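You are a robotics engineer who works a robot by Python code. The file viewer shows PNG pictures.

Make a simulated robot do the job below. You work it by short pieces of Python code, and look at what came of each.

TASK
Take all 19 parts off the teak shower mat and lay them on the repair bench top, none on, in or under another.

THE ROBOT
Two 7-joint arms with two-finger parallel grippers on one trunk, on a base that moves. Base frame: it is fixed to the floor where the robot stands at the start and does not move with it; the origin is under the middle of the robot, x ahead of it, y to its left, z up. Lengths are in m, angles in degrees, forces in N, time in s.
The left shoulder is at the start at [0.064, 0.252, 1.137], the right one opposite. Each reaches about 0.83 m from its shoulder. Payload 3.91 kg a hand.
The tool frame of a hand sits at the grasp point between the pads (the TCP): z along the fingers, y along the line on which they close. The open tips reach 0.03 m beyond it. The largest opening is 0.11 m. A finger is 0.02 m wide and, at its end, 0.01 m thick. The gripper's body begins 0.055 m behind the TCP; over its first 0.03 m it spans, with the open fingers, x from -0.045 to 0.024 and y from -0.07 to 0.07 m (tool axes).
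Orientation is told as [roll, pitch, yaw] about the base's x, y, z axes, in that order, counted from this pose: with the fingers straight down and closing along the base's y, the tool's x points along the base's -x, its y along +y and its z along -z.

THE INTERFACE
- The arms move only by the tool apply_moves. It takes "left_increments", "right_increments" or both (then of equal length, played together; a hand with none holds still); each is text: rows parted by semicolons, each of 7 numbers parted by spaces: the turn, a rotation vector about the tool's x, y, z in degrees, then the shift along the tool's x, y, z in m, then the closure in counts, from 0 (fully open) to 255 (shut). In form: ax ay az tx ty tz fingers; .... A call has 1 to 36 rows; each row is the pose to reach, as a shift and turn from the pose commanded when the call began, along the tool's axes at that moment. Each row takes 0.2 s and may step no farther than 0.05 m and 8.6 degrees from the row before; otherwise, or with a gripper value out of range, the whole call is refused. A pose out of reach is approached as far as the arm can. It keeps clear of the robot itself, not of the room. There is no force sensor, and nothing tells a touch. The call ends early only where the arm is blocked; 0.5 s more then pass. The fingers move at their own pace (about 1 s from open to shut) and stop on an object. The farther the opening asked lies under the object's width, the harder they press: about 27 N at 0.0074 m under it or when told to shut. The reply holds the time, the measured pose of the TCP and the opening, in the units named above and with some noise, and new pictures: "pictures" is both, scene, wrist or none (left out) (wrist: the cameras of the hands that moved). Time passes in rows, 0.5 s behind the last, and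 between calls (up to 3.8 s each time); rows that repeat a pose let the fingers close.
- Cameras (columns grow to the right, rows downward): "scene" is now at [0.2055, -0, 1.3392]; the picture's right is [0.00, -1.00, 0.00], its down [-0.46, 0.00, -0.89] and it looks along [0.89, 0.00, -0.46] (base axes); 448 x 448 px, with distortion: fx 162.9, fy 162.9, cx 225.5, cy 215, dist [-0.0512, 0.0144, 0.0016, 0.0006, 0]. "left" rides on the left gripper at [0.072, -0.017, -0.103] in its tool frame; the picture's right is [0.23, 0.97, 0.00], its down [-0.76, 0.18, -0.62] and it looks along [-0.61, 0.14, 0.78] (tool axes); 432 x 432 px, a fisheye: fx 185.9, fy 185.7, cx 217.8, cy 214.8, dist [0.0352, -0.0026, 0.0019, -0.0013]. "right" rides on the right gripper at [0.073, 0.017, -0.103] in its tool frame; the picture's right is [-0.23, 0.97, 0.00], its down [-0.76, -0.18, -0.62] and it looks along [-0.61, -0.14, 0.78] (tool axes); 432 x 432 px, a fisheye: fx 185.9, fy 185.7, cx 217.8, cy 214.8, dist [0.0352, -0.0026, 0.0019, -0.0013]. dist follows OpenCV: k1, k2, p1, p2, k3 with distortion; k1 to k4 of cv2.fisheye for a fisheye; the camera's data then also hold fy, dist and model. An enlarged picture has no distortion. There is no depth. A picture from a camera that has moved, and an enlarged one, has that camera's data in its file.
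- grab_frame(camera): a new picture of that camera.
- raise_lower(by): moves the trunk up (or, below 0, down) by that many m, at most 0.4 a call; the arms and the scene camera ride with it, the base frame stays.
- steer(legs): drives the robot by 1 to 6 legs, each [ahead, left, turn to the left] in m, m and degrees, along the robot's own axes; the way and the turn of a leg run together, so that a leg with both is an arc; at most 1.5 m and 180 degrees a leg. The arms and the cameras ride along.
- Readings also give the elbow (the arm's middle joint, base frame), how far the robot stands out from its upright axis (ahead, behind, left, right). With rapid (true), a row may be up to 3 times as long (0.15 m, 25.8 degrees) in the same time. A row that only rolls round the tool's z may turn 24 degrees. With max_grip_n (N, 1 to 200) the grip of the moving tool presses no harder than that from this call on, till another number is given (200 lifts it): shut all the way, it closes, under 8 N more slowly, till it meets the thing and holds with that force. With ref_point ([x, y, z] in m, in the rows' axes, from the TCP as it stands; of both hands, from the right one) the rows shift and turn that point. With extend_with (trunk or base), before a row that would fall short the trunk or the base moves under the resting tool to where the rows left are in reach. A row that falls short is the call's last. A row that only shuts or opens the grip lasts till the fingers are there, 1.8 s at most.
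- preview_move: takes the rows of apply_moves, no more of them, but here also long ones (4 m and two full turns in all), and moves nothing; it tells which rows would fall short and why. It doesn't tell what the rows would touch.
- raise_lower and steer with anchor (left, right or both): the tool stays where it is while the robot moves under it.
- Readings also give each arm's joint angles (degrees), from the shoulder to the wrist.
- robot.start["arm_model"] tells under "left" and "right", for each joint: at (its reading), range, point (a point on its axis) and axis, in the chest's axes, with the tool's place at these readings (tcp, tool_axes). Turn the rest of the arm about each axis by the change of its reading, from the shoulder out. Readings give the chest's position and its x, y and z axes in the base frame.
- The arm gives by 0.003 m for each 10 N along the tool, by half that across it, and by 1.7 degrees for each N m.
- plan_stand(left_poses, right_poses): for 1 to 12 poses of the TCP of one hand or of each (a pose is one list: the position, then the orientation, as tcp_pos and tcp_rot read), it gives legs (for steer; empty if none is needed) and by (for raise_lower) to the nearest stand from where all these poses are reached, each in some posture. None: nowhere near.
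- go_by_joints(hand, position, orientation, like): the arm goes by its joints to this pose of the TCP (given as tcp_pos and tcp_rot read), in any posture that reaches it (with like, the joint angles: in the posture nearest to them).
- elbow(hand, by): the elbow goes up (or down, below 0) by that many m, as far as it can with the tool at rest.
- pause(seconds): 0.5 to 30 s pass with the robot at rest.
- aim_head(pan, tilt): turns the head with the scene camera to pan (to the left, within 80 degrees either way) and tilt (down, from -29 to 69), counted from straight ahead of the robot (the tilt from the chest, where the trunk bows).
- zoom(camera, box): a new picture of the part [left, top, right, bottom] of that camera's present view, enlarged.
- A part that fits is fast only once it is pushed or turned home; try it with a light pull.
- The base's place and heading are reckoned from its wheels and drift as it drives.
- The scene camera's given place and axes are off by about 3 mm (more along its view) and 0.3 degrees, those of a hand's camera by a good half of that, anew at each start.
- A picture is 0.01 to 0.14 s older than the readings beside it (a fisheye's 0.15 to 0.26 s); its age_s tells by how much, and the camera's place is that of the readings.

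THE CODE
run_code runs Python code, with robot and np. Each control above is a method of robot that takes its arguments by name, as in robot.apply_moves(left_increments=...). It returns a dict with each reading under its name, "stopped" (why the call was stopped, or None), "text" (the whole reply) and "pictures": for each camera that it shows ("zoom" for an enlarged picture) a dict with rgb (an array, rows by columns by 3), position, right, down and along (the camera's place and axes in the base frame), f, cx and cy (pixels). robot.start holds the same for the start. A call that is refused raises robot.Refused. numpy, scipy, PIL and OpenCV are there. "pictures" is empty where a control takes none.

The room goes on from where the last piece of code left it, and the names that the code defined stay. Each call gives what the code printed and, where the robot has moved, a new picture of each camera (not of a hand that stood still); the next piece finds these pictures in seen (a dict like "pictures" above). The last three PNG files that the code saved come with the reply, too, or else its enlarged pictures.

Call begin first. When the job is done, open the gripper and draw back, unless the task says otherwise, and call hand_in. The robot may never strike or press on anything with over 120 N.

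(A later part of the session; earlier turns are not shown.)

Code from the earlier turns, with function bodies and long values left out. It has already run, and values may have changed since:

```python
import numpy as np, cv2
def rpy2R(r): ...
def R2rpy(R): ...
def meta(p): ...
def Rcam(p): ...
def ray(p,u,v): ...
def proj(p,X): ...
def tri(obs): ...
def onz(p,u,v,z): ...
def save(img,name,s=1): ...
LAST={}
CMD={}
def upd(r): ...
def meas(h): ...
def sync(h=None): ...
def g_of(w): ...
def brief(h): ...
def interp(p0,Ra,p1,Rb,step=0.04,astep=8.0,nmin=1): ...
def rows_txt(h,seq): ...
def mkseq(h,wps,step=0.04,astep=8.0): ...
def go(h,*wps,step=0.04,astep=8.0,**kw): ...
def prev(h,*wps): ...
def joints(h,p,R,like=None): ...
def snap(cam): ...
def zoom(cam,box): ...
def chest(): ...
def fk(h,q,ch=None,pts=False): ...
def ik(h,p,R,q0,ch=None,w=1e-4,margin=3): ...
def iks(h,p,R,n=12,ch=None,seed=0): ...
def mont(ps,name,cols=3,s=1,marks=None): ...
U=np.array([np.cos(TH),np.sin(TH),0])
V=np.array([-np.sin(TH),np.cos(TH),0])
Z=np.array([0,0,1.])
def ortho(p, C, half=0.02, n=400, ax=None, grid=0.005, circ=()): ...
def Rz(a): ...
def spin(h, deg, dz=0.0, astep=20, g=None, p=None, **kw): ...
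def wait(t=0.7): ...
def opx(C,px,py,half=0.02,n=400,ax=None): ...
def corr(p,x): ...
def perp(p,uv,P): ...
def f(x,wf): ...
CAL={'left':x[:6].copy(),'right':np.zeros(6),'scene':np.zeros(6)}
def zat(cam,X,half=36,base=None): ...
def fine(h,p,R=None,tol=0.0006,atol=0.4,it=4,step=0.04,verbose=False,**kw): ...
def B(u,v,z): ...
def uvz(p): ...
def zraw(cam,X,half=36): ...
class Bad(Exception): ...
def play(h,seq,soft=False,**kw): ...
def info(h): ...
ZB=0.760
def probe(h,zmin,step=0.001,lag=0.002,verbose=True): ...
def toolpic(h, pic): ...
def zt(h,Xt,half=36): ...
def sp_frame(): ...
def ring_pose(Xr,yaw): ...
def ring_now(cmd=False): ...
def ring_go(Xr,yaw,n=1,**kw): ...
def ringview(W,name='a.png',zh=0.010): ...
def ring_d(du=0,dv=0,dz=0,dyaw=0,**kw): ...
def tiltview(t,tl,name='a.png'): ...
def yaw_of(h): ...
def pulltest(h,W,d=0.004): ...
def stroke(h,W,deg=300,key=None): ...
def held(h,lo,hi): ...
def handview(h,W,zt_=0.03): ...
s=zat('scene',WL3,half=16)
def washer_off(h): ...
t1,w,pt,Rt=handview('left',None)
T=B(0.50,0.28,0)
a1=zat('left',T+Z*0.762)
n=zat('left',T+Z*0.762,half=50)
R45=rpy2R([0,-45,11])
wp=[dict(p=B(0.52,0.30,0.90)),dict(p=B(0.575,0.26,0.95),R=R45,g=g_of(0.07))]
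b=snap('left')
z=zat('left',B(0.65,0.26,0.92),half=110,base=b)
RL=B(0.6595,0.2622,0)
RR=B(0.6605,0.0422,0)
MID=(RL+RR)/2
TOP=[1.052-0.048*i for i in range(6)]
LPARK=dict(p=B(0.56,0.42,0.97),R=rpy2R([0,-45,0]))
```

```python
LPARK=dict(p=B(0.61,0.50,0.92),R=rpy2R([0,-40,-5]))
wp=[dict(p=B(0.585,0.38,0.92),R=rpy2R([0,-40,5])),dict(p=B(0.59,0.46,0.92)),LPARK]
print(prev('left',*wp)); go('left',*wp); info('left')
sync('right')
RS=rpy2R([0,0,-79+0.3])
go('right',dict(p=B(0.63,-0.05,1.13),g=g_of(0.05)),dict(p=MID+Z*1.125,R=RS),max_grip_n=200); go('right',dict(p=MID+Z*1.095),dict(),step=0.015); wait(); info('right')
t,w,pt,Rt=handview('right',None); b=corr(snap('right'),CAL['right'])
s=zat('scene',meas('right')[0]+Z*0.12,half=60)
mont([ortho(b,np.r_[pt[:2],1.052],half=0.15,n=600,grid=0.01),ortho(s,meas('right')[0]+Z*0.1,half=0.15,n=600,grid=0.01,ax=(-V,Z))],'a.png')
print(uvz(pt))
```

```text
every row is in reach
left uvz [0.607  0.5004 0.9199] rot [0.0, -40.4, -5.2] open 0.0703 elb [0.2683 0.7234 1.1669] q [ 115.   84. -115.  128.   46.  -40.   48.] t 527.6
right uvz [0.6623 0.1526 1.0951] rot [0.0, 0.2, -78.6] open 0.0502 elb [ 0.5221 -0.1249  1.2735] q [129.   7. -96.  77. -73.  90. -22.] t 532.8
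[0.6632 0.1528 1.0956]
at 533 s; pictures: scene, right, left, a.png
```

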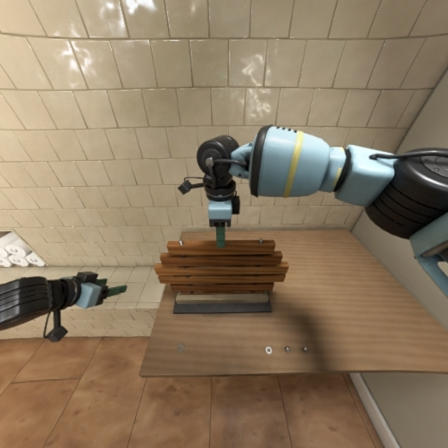

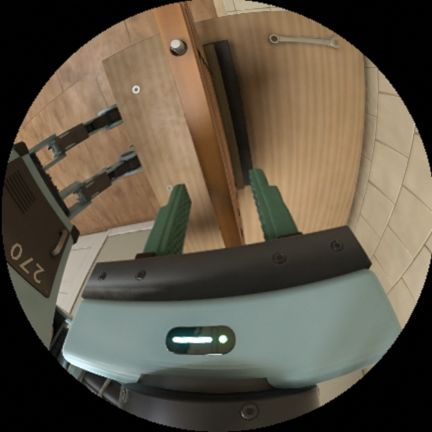

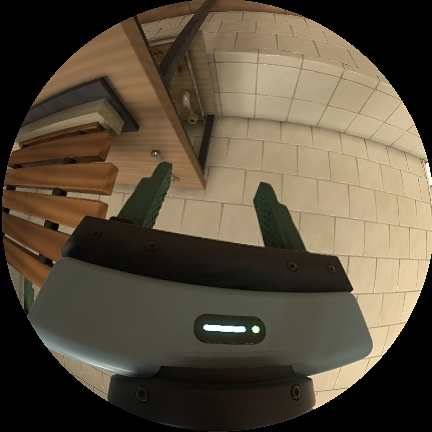

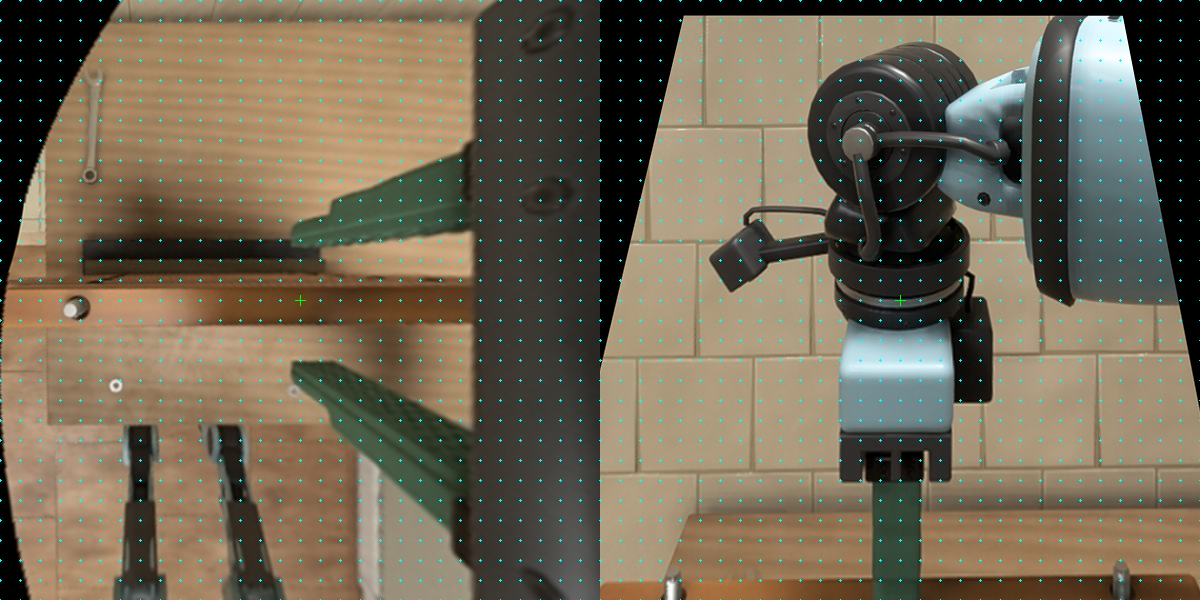

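```python
go('right',dict(d=-0.003*U),dict(d=-Z*0.043),dict(),step=0.012); info('right')
go('right',dict(g=255)); wait(0.5); info('right'); held('right',0.016,0.022)
go('right',dict(d=Z*0.012),step=0.004); info('right')
go('right',dict(d=Z*0.023),step=0.008); wait(0.5); info('right')
s=zat('scene',MID+Z*1.04,half=65); mont([s],'a.png',s=1.5)
```

```text
right uvz [0.6583 0.1518 1.0529] rot [0.0, 0.2, -78.6] open 0.0502 elb [ 0.5265 -0.1263  1.2534] q [126.   8. -98.  80. -76.  86. -20.] t 534.3
right uvz [0.6584 0.1518 1.0528] rot [0.1, 0.2, -78.6] open 0.0198 elb [ 0.53   -0.1296  1.2532] q [126.   8. -98.  80. -76.  86. -20.] t 535.6
right uvz [0.6581 0.1507 1.0666] rot [0.0, 0.2, -78.6] open 0.0198 elb [ 0.5287 -0.1292  1.2581] q [127.   8. -97.  79. -75.  88. -21.] t 536.7
right uvz [0.6589 0.1513 1.0885] rot [0.1, 0.2, -78.6] open 0.0198 elb [ 0.5248 -0.1284  1.2706] q [128.   8. -96.  78. -74.  90. -21.] t 538.1
at 538 s; pictures: scene, right, a.png
```

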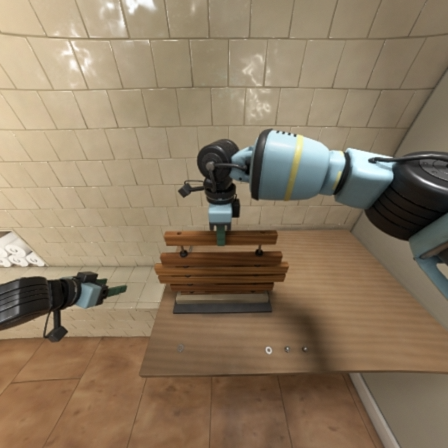

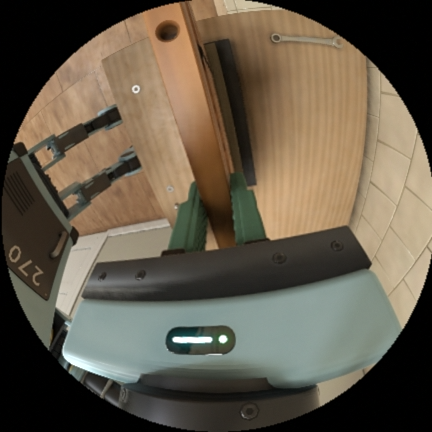

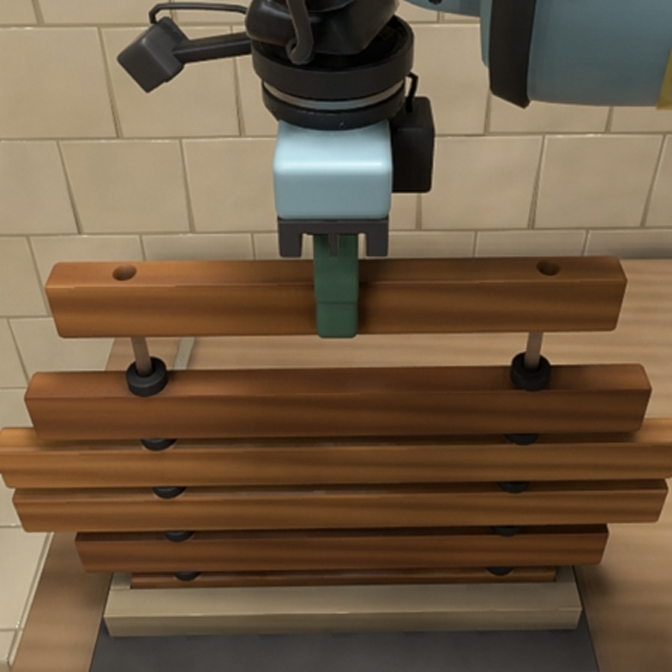

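```python
R11=rpy2R([0,0,11])
def slat_place(v,grip_h,u=0.69,R=R11):
    # grip_h: TCP height above the slat's underside
    h='right'
    wp=[dict(p=B(0.67,-0.22,CMD[h][0][2])),dict(p=B(u,min(v,-0.27),1.08),R=R),dict(p=B(u,v,0.95)),dict(p=B(u,v,ZB+grip_h+0.02))]
    t=prev(h,*wp,dict(d=-Z*0.02))
    if not t.startswith('every'): print(t); raise Bad('reach')
    go(h,*wp,step=0.03,astep=6); held(h,0.016,0.022); wait(0.5); sync(h)
    go(h,dict(p=B(u,v,ZB+grip_h+0.006),R=R),dict(),step=0.007)
    log=probe(h,ZB+grip_h-0.006,lag=0.0018); info(h)
    return log
go('right',dict(d=Z*0.037),step=0.01); info('right')
s=zat('scene',MID+Z*1.06,half=65)
log=slat_place(-0.43,0.0385); mont([s,snap('right'),zat('scene',B(0.69,-0.43,0.78),half=60)],'a.png')
```

```text
right uvz [0.6591 0.1512 1.1246] rot [0.1, 0.2, -78.6] open 0.0198 elb [ 0.5158 -0.1211  1.2843] q [131.   7. -93.  76. -72.  94. -22.] t 539.4
right hand would fall short: row 7, 8, 9, 10 (row 7: joint 7 at its end (1 is at the shoulder); short by 0.019 m and 8.0 degrees; another posture of the arm reaches the last pose; with extend_with the robot looks for a place from which the rows are in reach)
Traceback (most recent call last):
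  File "code89", line 14, in <module>
    log=slat_place(-0.43,0.0385); mont([s,snap('right'),zat('scene',B(0.69,-0.43,0.78),half=60)],'a.png')
  File "code89", line 7, in slat_place
    if not t.startswith('every'): print(t); raise Bad('reach')
                                            ^^^^^^^^^^^^^^^^^^
Bad: reach
at 539 s; pictures: scene, right, 962_zoom.png
```

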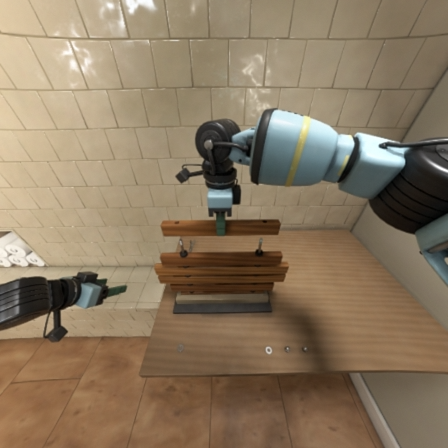

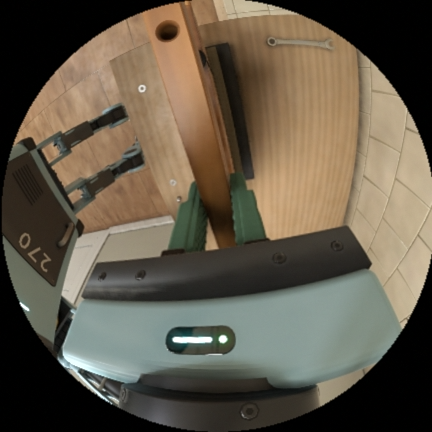

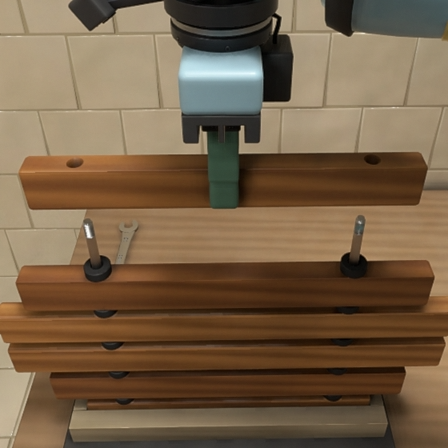

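```python
R169=rpy2R([0,0,-169])
log=slat_place(-0.43,0.0385,R=R169); mont([zat('scene',B(0.69,-0.43,0.78),half=60)],'a.png')
```

```text
[(0.8035, 0.804), (0.8025, 0.8031), (0.8015, 0.802), (0.8005, 0.8014), (0.7995, 0.7999), (0.7985, 0.7985), (0.7975, 0.7997), (0.7965, 0.7997)]
right uvz [ 0.693  -0.43    0.7997] rot [0.2, 0.0, -169.0] open 0.0198 elb [ 0.4174 -0.3551  1.1107] q [  97.   52. -104.   45.  -78.   65.   -9.] t 553.4
at 553 s; pictures: scene, right, a.png
```

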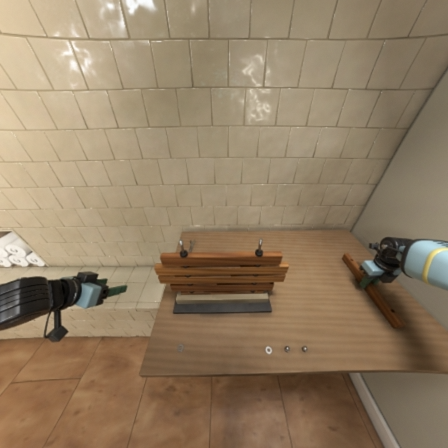

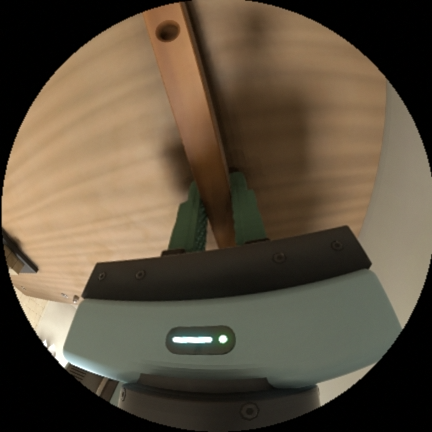

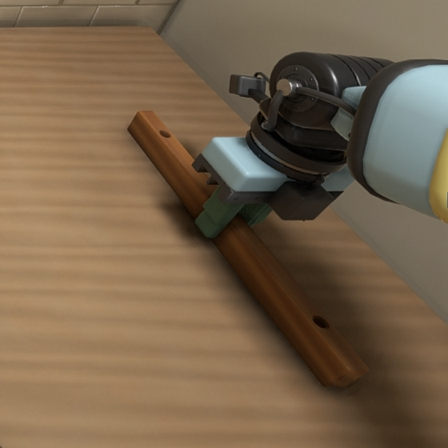

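```python
def slat_release():
    h='right'; zc=CMD[h][0][2]; zm=meas(h)[0][2]
    go(h,dict(d=Z*max(0,zm-zc-0.001))); go(h,dict(g=g_of(0.042)),dict(),dict()); go(h,dict(d=Z*0.06),step=0.015); go(h,dict(d=Z*0.08))
slat_release()
go('right',dict(p=B(0.66,-0.2,1.05))); spin('right',170,astep=20); go('right',dict(p=B(0.66,-0.05,1.12),R=R11,g=g_of(0.04)),dict(p=RR+Z*1.10)); wait(0.5); sync('right')
go('right',dict(p=RR+Z*(TOP[1]+0.03+0.014),R=R11),dict(),step=0.015); wait(0.5); info('right')
t,w,pt,Rt=handview('right',None); print(uvz(pt))
mont([ortho(w,np.r_[pt[:2],TOP[1]+0.01],half=0.025,n=450,circ=[0.011]),zat('scene',B(0.69,-0.43,0.78),half=60)],'a.png')
```

```text
right uvz [0.6606 0.0418 1.0486] rot [0.3, 0.5, 11.0] open 0.0398 elb [ 0.5097 -0.2277  1.2359] q [ 124.   26.  -95.   92.  -80.   90. -114.] t 566.0
[0.6604 0.0415 1.0497]
at 566 s; pictures: scene, right, a.png
```

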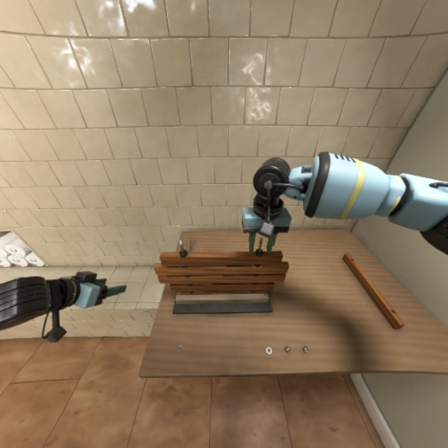

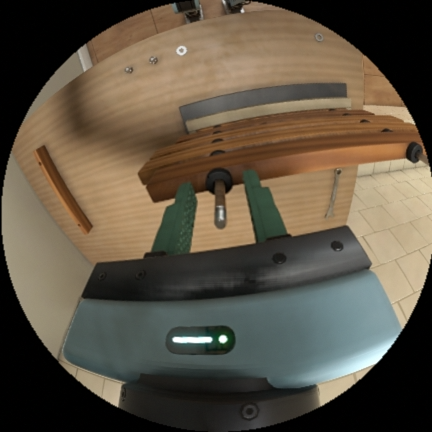

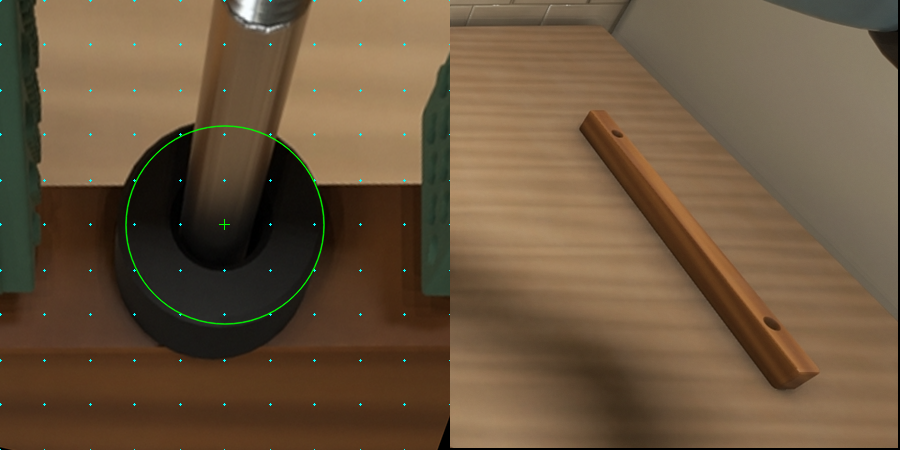

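```python
def put_vertical(h,T,gh,via,lo=0.020,hi=0.024,op=0.036):
    go(h,*via,dict(p=T+Z*(ZB+gh+0.025)),step=0.03); held(h,lo,hi); wait(0.5); sync(h)
    go(h,dict(p=T+Z*(ZB+gh+0.005),R=R11),dict(),step=0.008)
    log=probe(h,ZB+gh-0.006,lag=0.0016); zc,zm=log[-1]
    go(h,dict(d=Z*max(0,zm-zc-0.001))); go(h,dict(g=g_of(op)),dict(),dict()); go(h,dict(d=Z*0.04),step=0.012); wait(0.5)
    return zat(h,T+Z*0.765,half=50)
go('right',dict(d=-Z*0.0125),dict(),step=0.005); info('right')
go('right',dict(g=255)); wait(0.5); info('right'); held('right',0.020,0.024); gh=meas('right')[0][2]-TOP[1]
go('right',dict(d=Z*0.075),step=0.012); wait(0.5); held('right',0.020,0.024); a=zat('right',meas('right')[0]-Z*0.03)
n=put_vertical('right',B(0.497,0.07,0),gh,[dict(p=B(0.55,0.05,1.10)),dict(p=B(0.52,0.07,0.95))])
mont([a,n],'a.png')
```

```text
right uvz [0.6603 0.042  1.0357] rot [0.3, 0.5, 11.0] open 0.0398 elb [ 0.512  -0.2288  1.2306] q [ 123.   26.  -95.   93.  -81.   89. -114.] t 567.0
right uvz [0.6603 0.0421 1.0355] rot [0.3, 0.5, 11.0] open 0.0219 elb [ 0.512  -0.2288  1.2306] q [ 122.   26.  -95.   93.  -81.   89. -114.] t 568.3
[(0.7955, 0.7966), (0.7945, 0.7955), (0.7935, 0.7945), (0.7925, 0.7927), (0.7915, 0.7932), (0.7905, 0.7913), (0.7895, 0.7919), (0.7885, 0.7919)]
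at 582 s; pictures: scene, right, a.png
```

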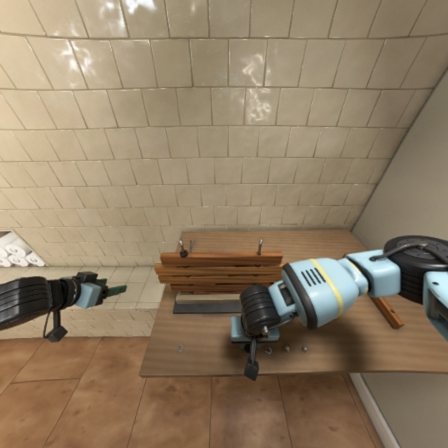

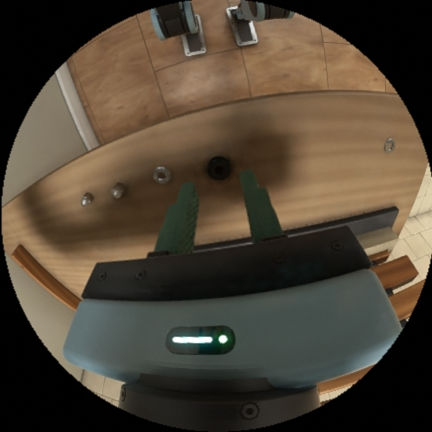

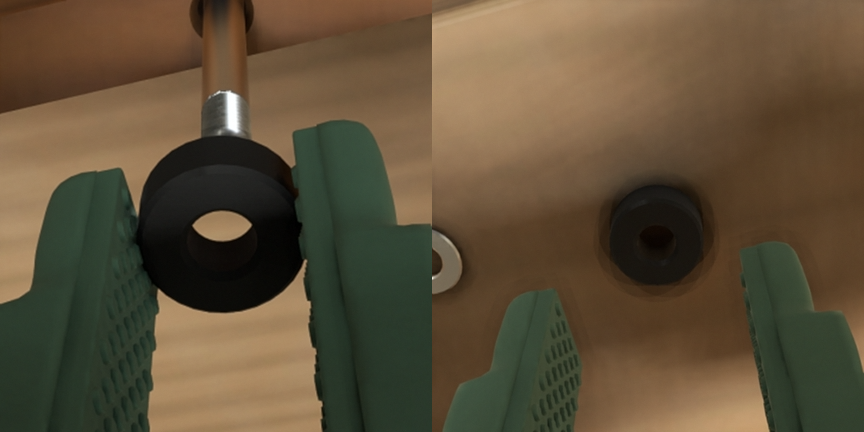

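```python
RPARK=dict(p=B(0.60,-0.16,1.08),R=R11)
go('right',dict(p=B(0.53,0.0,0.93)),dict(p=B(0.56,-0.12,1.02)),RPARK)
sync('left')
wp=[dict(p=B(0.61,0.50,1.0),R=R11,g=g_of(0.04)),dict(p=B(0.64,0.44,1.12)),dict(p=RL+Z*1.115)]
print(prev('left',*wp)); go('left',*wp,max_grip_n=200); wait(0.5); sync('left')
go('left',dict(p=RL+Z*(TOP[1]+0.03+0.014),R=R11),dict(),step=0.015); wait(0.5); info('left')
t,w,pt,Rt=handview('left',None); print(uvz(pt))
mont([ortho(w,np.r_[pt[:2],TOP[1]+0.01],half=0.025,n=450,circ=[0.011])],'a.png')
```

```text
every row is in reach
left uvz [0.6606 0.2606 1.0479] rot [-0.3, 0.0, 11.1] open 0.04 elb [0.4974 0.5248 1.2572] q [ 128.   28. -102.   95.  104.  -84.   64.] t 591.2
[0.6589 0.2618 1.0472]
at 591 s; pictures: scene, right, left, a.png
```

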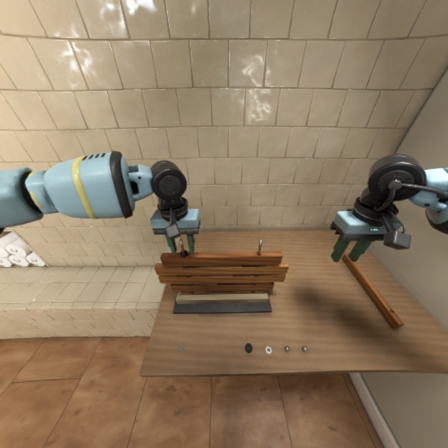

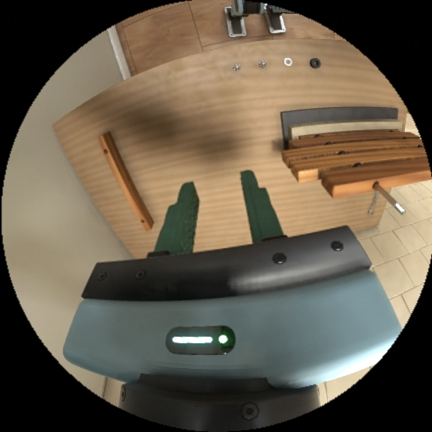

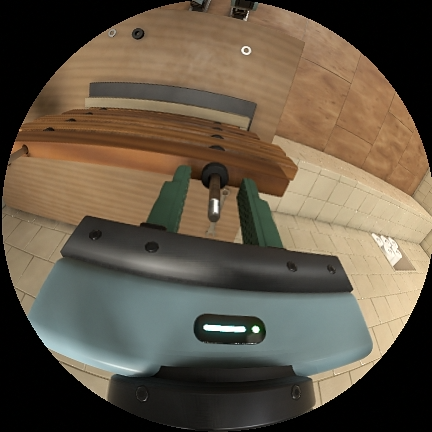

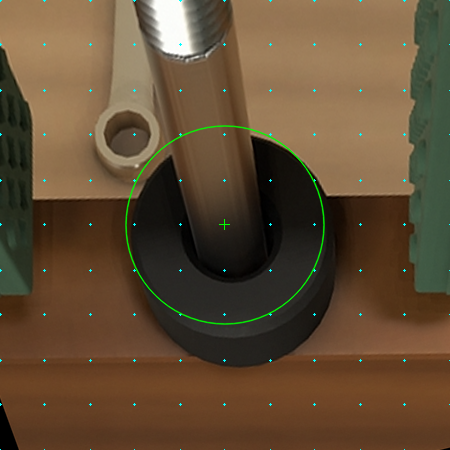

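```python
go('left',dict(d=-Z*0.0115-0.0006*V-0.0006*U),dict(),step=0.005); info('left')
go('left',dict(g=255)); wait(0.5); info('left'); held('left',0.020,0.024); gh=meas('left')[0][2]-TOP[1]
go('left',dict(d=Z*0.075),step=0.012); wait(0.5); held('left',0.020,0.024); a=zat('left',meas('left')[0]-Z*0.03)
n=put_vertical('left',B(0.497,0.21,0),gh,[dict(p=B(0.55,0.25,1.10)),dict(p=B(0.52,0.22,0.95))])
wp=[dict(p=B(0.53,0.30,0.92)),dict(p=B(0.55,0.45,0.94)),LPARK]
print(prev('left',*wp)); go('left',*wp)
mont([a,n],'a.png')
```

```text
left uvz [0.6597 0.2618 1.0378] rot [-0.3, 0.0, 11.1] open 0.04 elb [0.5004 0.5236 1.2545] q [ 127.   29. -102.   95.  103.  -84.   65.] t 592.1
left uvz [0.6596 0.2618 1.0378] rot [-0.3, 0.0, 11.1] open 0.0219 elb [0.5004 0.5236 1.2545] q [ 127.   29. -102.   95.  103.  -84.   65.] t 593.4
[(0.7978, 0.7984), (0.7968, 0.7979), (0.7958, 0.7977), (0.7948, 0.7952), (0.7938, 0.7941), (0.7928, 0.7932), (0.7918, 0.7932), (0.7908, 0.7926), (0.7898, 0.7926)]
every row is in reach
at 611 s; pictures: scene, left, a.png
```

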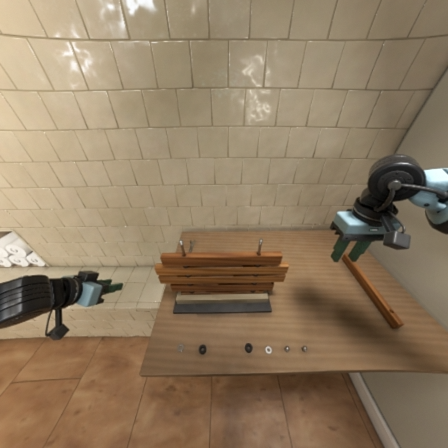

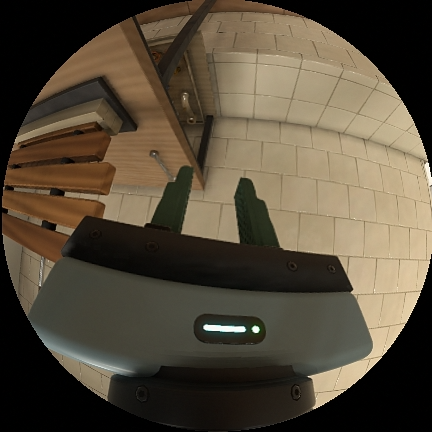

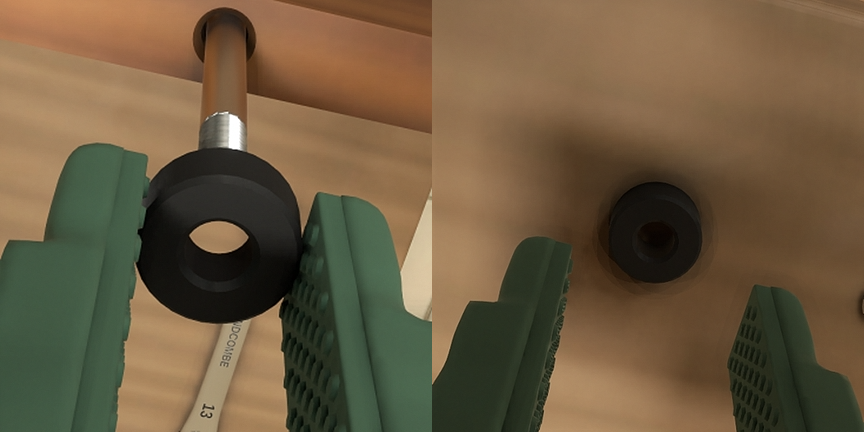

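```python
def slat_hover(i,dv=0.0):
    h='right'; C=MID+dv*V
    go(h,dict(p=B(0.63,-0.08,1.13),g=g_of(0.05)),dict(p=C+Z*1.125,R=RS)); wait(0.5); sync(h)
    go(h,dict(p=C+Z*max(TOP[i]+0.043,0.0),R=RS),dict(),step=0.02); wait(0.6); info(h)
    return slat_look(i)
def slat_look(i):
    h='right'
    t,w=zt(h,np.array([0.03,0,0.04]),half=70); Rt=Rcam(w)@Rcam(t).T; pt=w['position']-Rt@t['position']; print('tool',uvz(pt),R2rpy(Rt))
    mont([ortho(w,np.r_[(pt+0.025*V)[:2],TOP[i]],half=0.05,n=500,grid=0.005),zat('scene',MID+Z*(TOP[i]+0.06),half=65)],'a.png')
    return pt
pt=slat_hover(1)
```

```text
right uvz [0.6607 0.1529 1.0444] rot [0.0, 0.2, -78.5] open 0.0502 elb [ 0.5222 -0.1175  1.283 ] q [ 131.    6. -108.   79.  -68.   79.  -23.] t 617.8
tool [0.6601 0.1534 1.0458] [ -0.1073   0.2805 -78.6059]
at 618 s; pictures: scene, right, a.png
```

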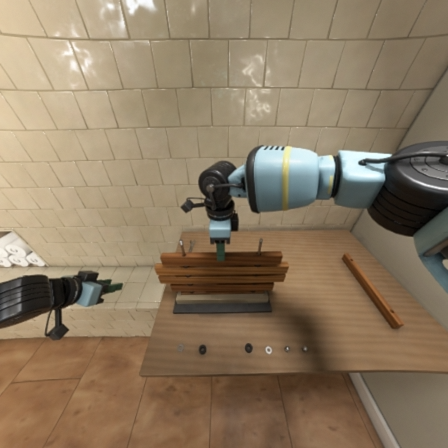

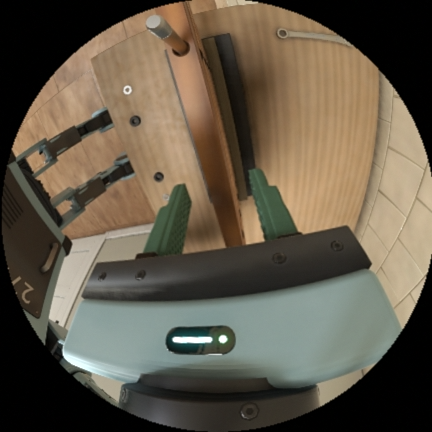

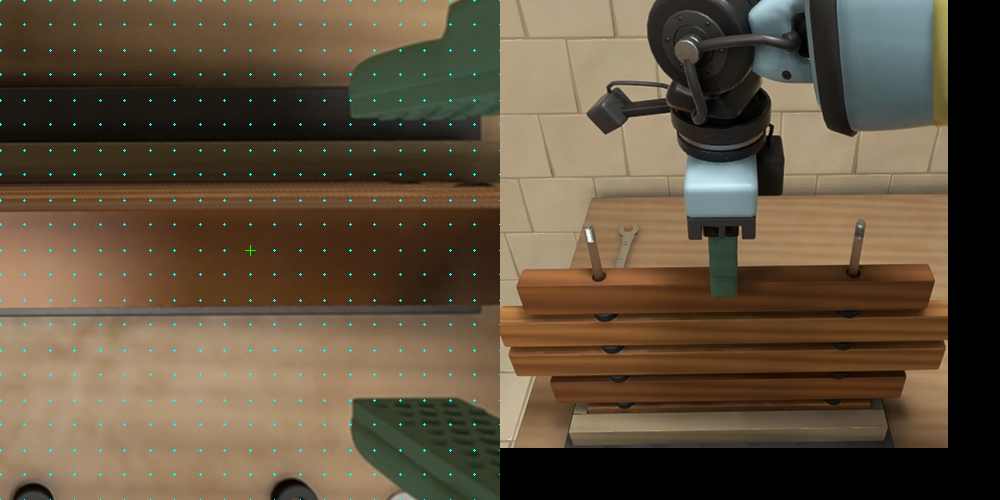

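```python
def slat_take(i,du,depth=0.0):
    h='right'
    zm=meas(h)[0][2]
    go(h,dict(d=du*U),dict(d=Z*(TOP[i]+depth-zm)),dict(),step=0.012); info(h)
    go(h,dict(g=255)); wait(0.5); held(h,0.016,0.022)
    p0=meas(h)[0]; gh=p0[2]-(TOP[i]-0.038); off=p0-CMD[h][0]
    ztop=1.065+0.022+gh
    first=True
    while CMD[h][0][2]<ztop-1e-4:
        dz=min(0.012 if first else 0.04,ztop-CMD[h][0][2]); first=False
        go(h,dict(d=Z*dz),step=0.008); e=meas(h)[0]-CMD[h][0]-off
        print('  z',round(meas(h)[0][2],4),np.round(uvz(e)*1000,1),LAST[h+'_opening'],LAST[h+'_tcp_rot'],uvz(LAST[h+'_elbow']))
        if e[2]<-0.006: raise Bad('slat sticks')
    wait(0.5)
    return gh,zat('scene',MID+Z*1.04,half=70)
gh,s=slat_take(1,-0.0012); mont([s],'a.png',s=1.3)
```

```text
right uvz [0.6601 0.151  1.0044] rot [0.0, 0.2, -78.5] open 0.0502 elb [ 0.5224 -0.1161  1.268 ] q [ 129.    6. -112.   80.  -69.   74.  -22.] t 619.3
  z 1.0186 [-0.4  0.8  2.3] 0.0198 [0.0, 0.2, -78.5] [ 0.5207 -0.1191  1.2727]
  z 1.0562 [-0.5  2.4 -0.1] 0.0198 [0.0, 0.2, -78.5] [ 0.5158 -0.117   1.2883]
  z 1.0974 [0.7 0.5 1.1] 0.0198 [-0.1, 0.2, -78.5] [ 0.5082 -0.1148  1.3095]
  z 1.1231 [-1.5 -0.1  0.1] 0.0198 [0.0, 0.2, -78.5] [ 0.5074 -0.1154  1.3186]
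at 626 s; pictures: scene, right, a.png
```

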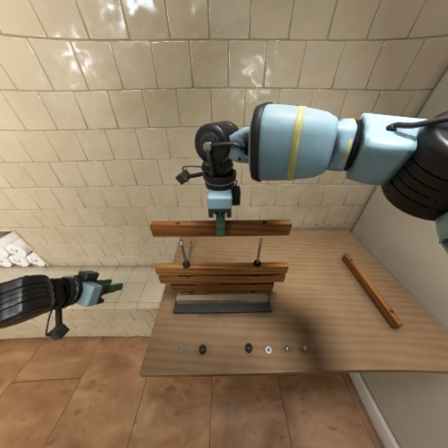

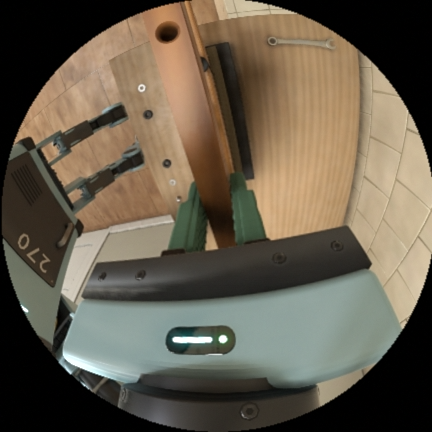

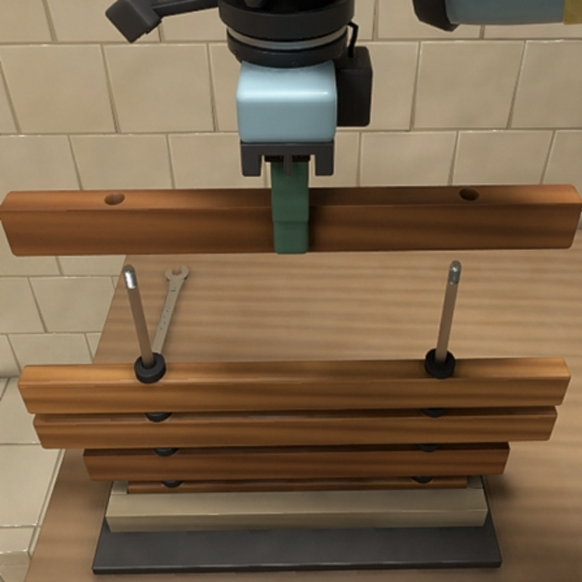

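```python
log=slat_place(-0.37,gh,R=R169); slat_release(); wait(0.5)
s=zat('scene',B(0.69,-0.40,0.78),half=60); mont([s],'a.png')
CORNER=np.array([0.01,0,0.03])
def tilt_pose(X,t=45,yaw=11):
    R=rpy2R([0,-t,yaw]); return X-R@CORNER,R
for h,rod,vs in (('right',RR,(-0.08,0.10)),('left',RL,(0.16,0.335))):
    for X in [rod+Z*0.958-U*0.04,rod+Z*0.958,rod+Z*1.085,rod+Z*1.085-U*0.04,rod+Z*0.814,B(0.56,vs[0],0.762),B(0.56,vs[1],0.762),B(0.56,vs[0],0.85),B(0.56,vs[1],0.85),B(0.58,rod@V,0.95)]:
        p,R=tilt_pose(X); wr=p-0.19*R[:,2]; sh=fk(h,LAST[h+'_joint angles'],pts=True)[2][1]
        q0=np.array([110,34,-107,135,32,-94,108.]) if h=='left' else np.array([110,34,-107,135,-148,94,-108.])
        q,e=ik(h,p,R,q0)
        print(h,uvz(X),round(np.linalg.norm(wr-sh),3),np.round(q),round(e,4))
```

```text
[(0.8033, 0.8036), (0.8023, 0.8038), (0.8013, 0.8026), (0.8003, 0.801), (0.7993, 0.8005), (0.7983, 0.7999), (0.7973, 0.7988), (0.7963, 0.7984), (0.7953, 0.7979), (0.7943, 0.7979)]
right uvz [ 0.6891 -0.3698  0.7979] rot [0.1, 0.2, -169.2] open 0.0198 elb [ 0.4251 -0.3564  1.1437] q [ 108.   52. -124.   60.  -72.   57.    4.] t 640.4
right [0.6205 0.0422 0.958 ] 0.315 [ 104.   33.  -94.  132. -145.   96.  -82.] 0.0
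right [0.6605 0.0422 0.958 ] 0.349 [ 105.   33.  -93.  125. -144.   90.  -87.] 0.0
right [0.6605 0.0422 1.085 ] 0.352 [ 118.   32.  -83.  125. -125.   96.  -92.] 0.0
right [0.6205 0.0422 1.085 ] 0.317 [ 117.   32.  -80.  132. -124.  102.  -87.] 0.0
right [0.6605 0.0422 0.814 ] 0.399 [  97.   29. -110.  114. -161.   78.  -75.] 0.0
right [ 0.56  -0.08   0.762] 0.329 [ 114.   30. -144.  128. -161.   75.  -50.] 0.0385
right [0.56  0.1   0.762] 0.389 [  99.    9. -128.  116. -161.   89.  -50.] 0.0
right [ 0.56 -0.08  0.85] 0.268 [ 126.   38. -144.  141. -161.   76.  -54.] 0.0174
right [0.56 0.1  0.85] 0.339 [  93.   19. -107.  127. -161.  101.  -69.] 0.0
right [0.58   0.0422 0.95  ] 0.282 [ 101.   32.  -95.  139. -148.  102.  -78.] 0.0
left [0.6195 0.2622 0.958 ] 0.303 [ 111.   36. -101.  135.   37.  -91.  102.] 0.0
left [0.6595 0.2622 0.958 ] 0.338 [ 114.   36. -103.  127.   38.  -84.   99.] 0.0
left [0.6595 0.2622 1.085 ] 0.341 [121.  37. -86. 127.  56. -93.  88.] 0.0
left [0.6195 0.2622 1.085 ] 0.305 [122.  37. -85. 134.  58. -97.  94.] 0.0
left [0.6595 0.2622 0.814 ] 0.389 [ 100.   32. -114.  116.   19.  -76.  107.] 0.0
left [0.56  0.16  0.762] 0.402 [  89.   12. -118.  113.   14.  -93.  119.] 0.0
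left [0.56  0.335 0.762] 0.332 [  91.   44. -123.  129.   -1.  -80.  113.] 0.0
left [0.56 0.16 0.85] 0.353 [  98.   13. -111.  124.   24. -100.  117.] 0.0
left [0.56  0.335 0.85 ] 0.271 [ 106.   46. -125.  141.   11.  -85.  113.] 0.0002
left [0.58   0.2622 0.95  ] 0.27 [ 127.   29. -119.  141.   39.  -87.  121.] 0.0008
at 645 s; pictures: scene, right, a.png
```

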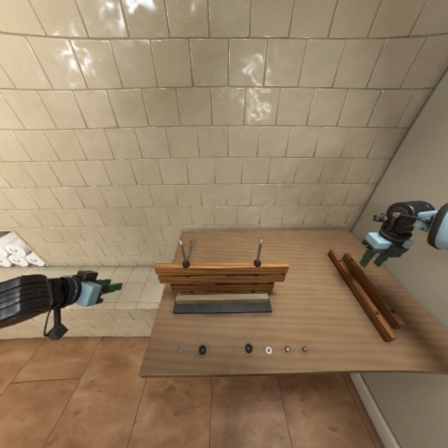

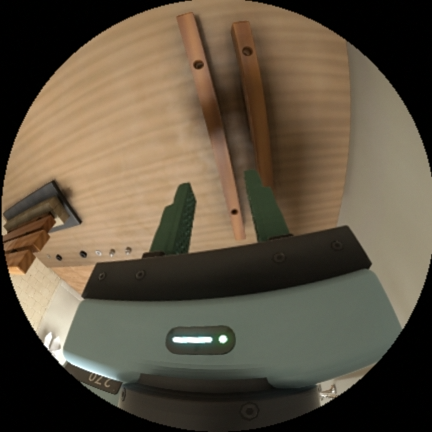

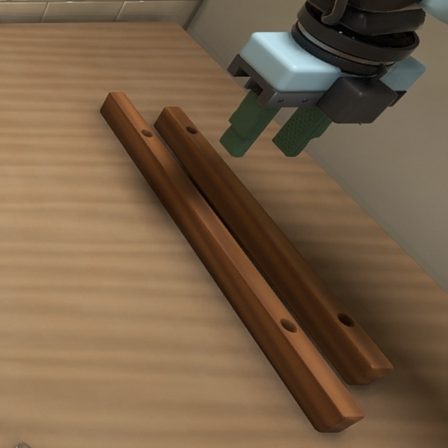

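```python
def TP(X,t=45,yaw=11,**kw):
    p,R=tilt_pose(np.array(X,float),t,yaw); return dict(p=p,R=R,**kw)
def corner(h,cmd=False):
    p,R=CMD[h] if cmd else meas(h); return p+R@CORNER
def cgo(h,*wps,**kw):
    t=prev(h,*wps)
    if not t.startswith('every'): print(t); raise Bad('reach')
    return go(h,*wps,**kw)
def sp_look(h,rod,i,name='a.png'):
    t,w=zt(h,np.array([0.003,0,0.022]),half=50); Rt=Rcam(w)@Rcam(t).T; pt=w['position']-Rt@t['position']; c=pt+Rt@CORNER
    print('corner rel',np.round((uvz(c)-uvz(rod+Z*TOP[i]))*1000,1),np.round(R2rpy(Rt),1),LAST[h+'_opening'])
    C=B(rod@U,c@V,TOP[i]+0.005)
    o=ortho(w,C,half=0.04,n=480,ax=(-V,Z))
    s=zat('scene',rod+Z*(TOP[i]+0.03),half=30)
    mont([o,s],name)
    return o['rgb'],c
sync('left')
cgo('left',TP(B(0.66,0.48,1.02),g=g_of(0.042)),TP(B(0.66,0.40,1.09)),TP(B(0.635,RL@V,1.09)),TP(B(0.635,RL@V,TOP[2]+0.012)),step=0.03); wait(0.5); sync('left')
go('left',TP(RL+Z*(TOP[2]+0.009)),dict(),step=0.008); wait(0.5); info('left')
o,c=sp_look('left',RL,2)
```

```text
left uvz [0.6452 0.2618 0.9921] rot [-0.5, -44.8, 11.5] open 0.0418 elb [0.4946 0.556  1.2255] q [ 124.   34. -112.  127.   42.  -79.  105.] t 651.3
corner rel [-0.2  0.7  8.7] [ -0.6 -44.7  11.6] 0.0418
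at 651 s; pictures: scene, left, a.png
```

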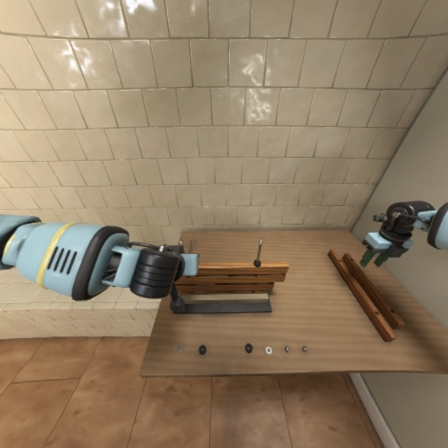

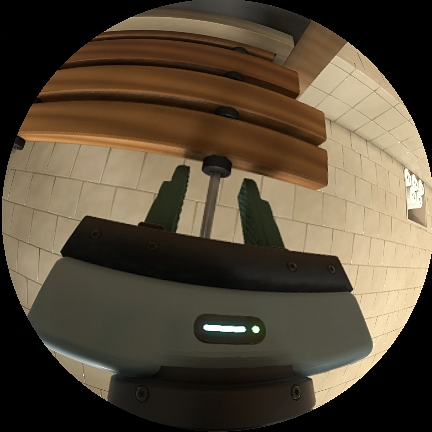

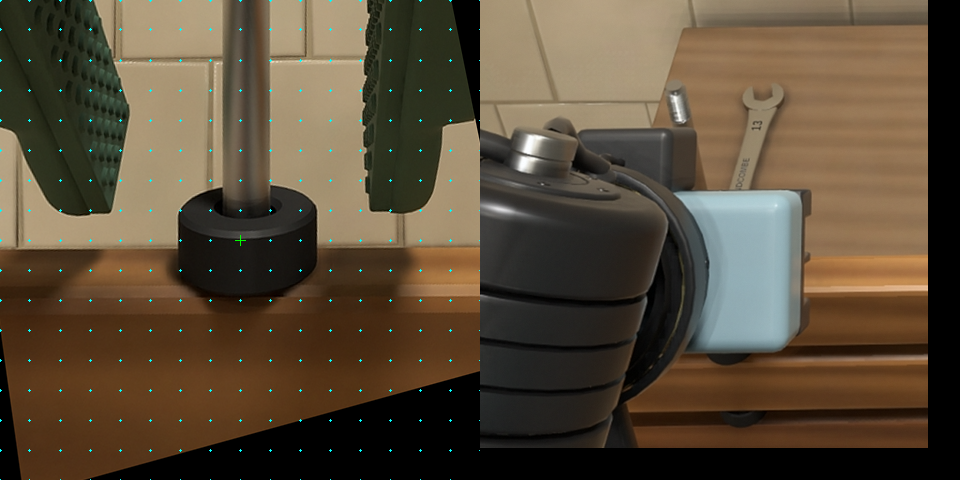

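```python
def sp_take(h,rod,i,dv,dz,du=0):
    go(h,dict(d=(dv*V+dz*Z+du*U)/1000),dict(),step=0.004)
    go(h,dict(g=255)); wait(0.5); held(h,0.020,0.024)
    o0,c=sp_look(h,rod,i,'b.png')
    c0=corner(h); gh=c0[2]-TOP[i]; off=meas(h)[0]-CMD[h][0]
    ztop=1.065+0.018+gh; first=True
    while corner(h,True)[2]<ztop-1e-4:
        dz=min(0.012 if first else 0.06,ztop-corner(h,True)[2]); first=False
        go(h,dict(d=Z*dz),step=0.012); e=meas(h)[0]-CMD[h][0]-off
        print('  z',round(corner(h)[2],4),np.round(uvz(e)*1000,1),LAST[h+'_opening'],LAST[h+'_tcp_rot'])
        held(h,0.020,0.024)
        if e[2]<-0.006: raise Bad('spacer sticks')
    wait(0.5); held(h,0.020,0.024)
    t,w=zt(h,np.array([0.003,0,0.022]),half=50); Rt=Rcam(w)@Rcam(t).T; pt=w['position']-Rt@t['position']; c=pt+Rt@CORNER
    o1=ortho(w,c+Z*0.003,half=0.04,n=480,ax=(-V,Z))
    mont([{'rgb':o0},o1],'a.png')
    return gh
gh=sp_take('left',RL,2,-1.2,-8); print(gh)
```

```text
corner rel [ 0.8 -0.1  0.4] [ -0.7 -44.8  11.7] 0.0219
  z 0.9683 [ 0.6  0.5 -1.6] 0.0219 [-0.5, -44.8, 11.5]
  z 1.0295 [-0.1 -0.1 -0.4] 0.0219 [-0.5, -44.8, 11.4]
  z 1.085 [ 1.1 -0.5 -0.8] 0.0219 [-0.3, -45.0, 11.4]
0.0018673463526502898
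at 657 s; pictures: scene, left, b.png, a.png
```

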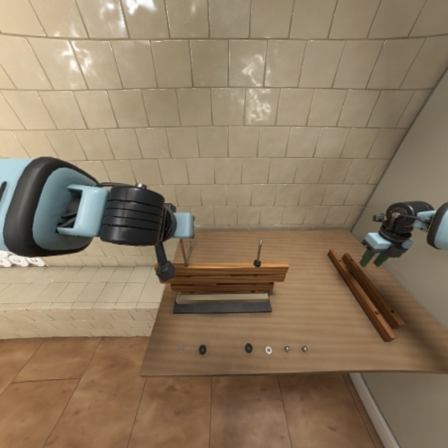

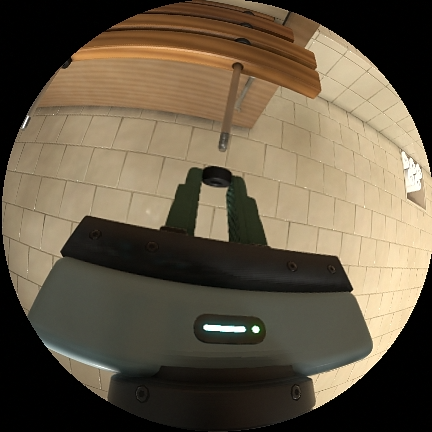

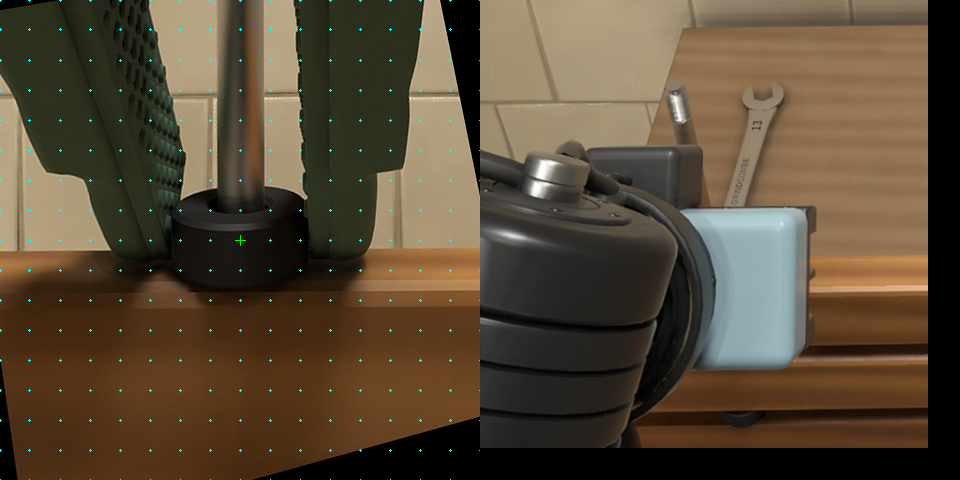

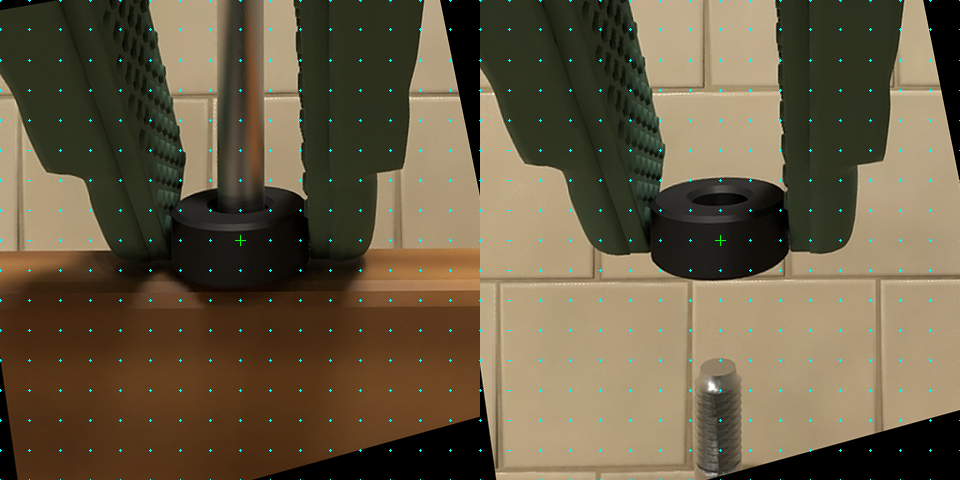

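```python
def sp_put(h,v,gh,vdown,u=0.56,name='a.png'):
    z=corner(h,True)[2]
    wps=[TP(B(0.60,vdown,z)),TP(B(0.595,vdown,0.84)),TP(B(u,vdown,0.80)),TP(B(u,v,0.785))]
    t=prev(h,*wps,TP(B(u,v,0.758)))
    if not t.startswith('every'): print(t); raise Bad('reach')
    go(h,*wps,step=0.03); held(h,0.020,0.024); wait(0.5); sync(h)
    go(h,TP(B(u,v,ZB+gh+0.005)),dict(),step=0.008)
    dzc=CMD[h][0][2]-corner(h,True)[2]
    log=probe(h,ZB+gh+dzc-0.006,lag=0.0016,verbose=False); zc,zm=log[-1]; print('touch',[(round(a-dzc,4),round(b-dzc,4)) for a,b in log[-4:]])
    go(h,dict(d=Z*max(0,zm-zc-0.001))); wait(0.5); a=zat(h,B(u,v,0.765),half=50)
    go(h,dict(g=g_of(0.036)),dict(),dict()); go(h,dict(d=Z*0.025),step=0.01); wait(0.5)
    b=zat(h,B(u,v,0.765),half=50); info(h)
    return [ortho(x,B(u,v,0.77),half=0.04,n=400,ax=(-V,Z)) for x in (a,b)]
ims=sp_put('left',0.335,gh,0.21); mont(ims,'a.png')
```

```text
touch [(np.float64(0.7599), np.float64(0.7602)), (np.float64(0.7589), np.float64(0.7601)), (np.float64(0.7579), np.float64(0.7601)), (np.float64(0.7569), np.float64(0.76))]
left uvz [0.5451 0.3336 0.812 ] rot [0.1, -45.1, 11.0] open 0.0357 elb [0.4404 0.6114 1.0823] q [  94.   45. -124.  132.    1.  -81.  113.] t 671.1
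at 671 s; pictures: scene, left, a.png
```

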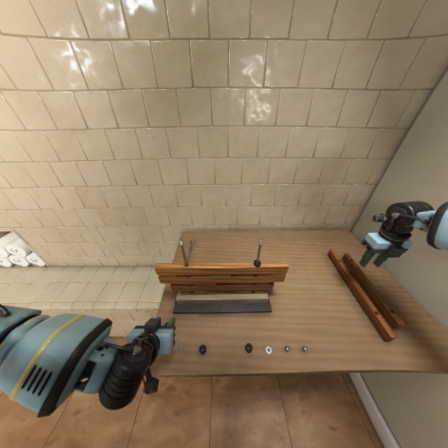

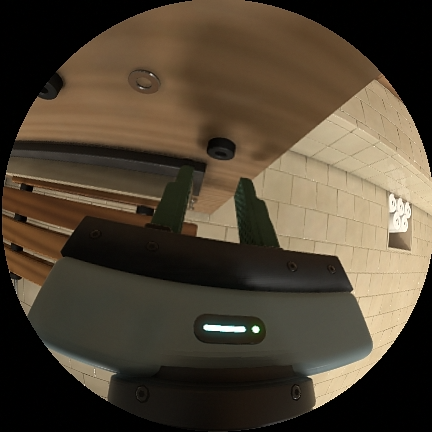

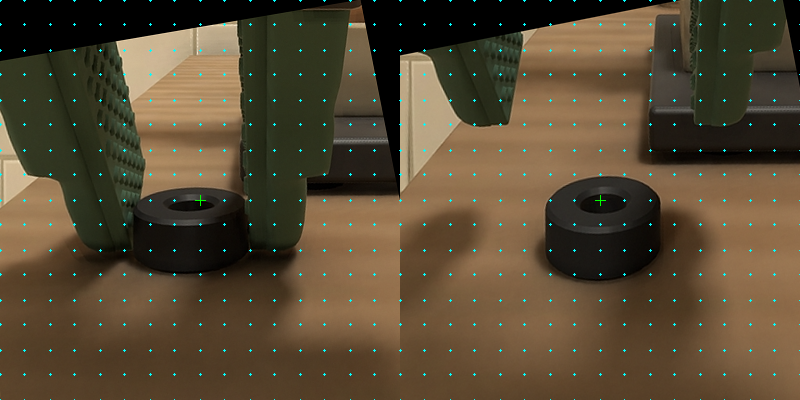

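```python
def sp_approach(h,rod,i,name='a.png'):
    c=uvz(corner(h,True)); v=rod@V; vd=min(v,0.21); wps=[]
    if c[2]<0.83 and c[0]<0.6:
        wps+=[TP(B(c[0],c[1],0.795)),TP(B(0.565,min(c[1],0.21),0.805)),TP(B(0.595,vd,0.84))]
    wps+=[TP(B(0.605,vd,TOP[i]+0.012),g=g_of(0.042)),TP(B(0.63,v,TOP[i]+0.012))]
    cgo(h,*wps,step=0.03); wait(0.5); sync(h)
    go(h,TP(rod+Z*(TOP[i]+0.009)),dict(),step=0.008); wait(0.5); info(h)
    return sp_look(h,rod,i,name)
o,c=sp_approach('left',RR,2)
```

```text
left uvz [0.6472 0.0414 0.9919] rot [0.3, -45.0, 11.0] open 0.0419 elb [0.5287 0.3461 1.1248] q [103.  -2. -90.  96.  36. -98.  95.] t 677.3
corner rel [-0.2  0.1  7.6] [  0.1 -45.   11.2] 0.0419
at 677 s; pictures: scene, left, a.png
```

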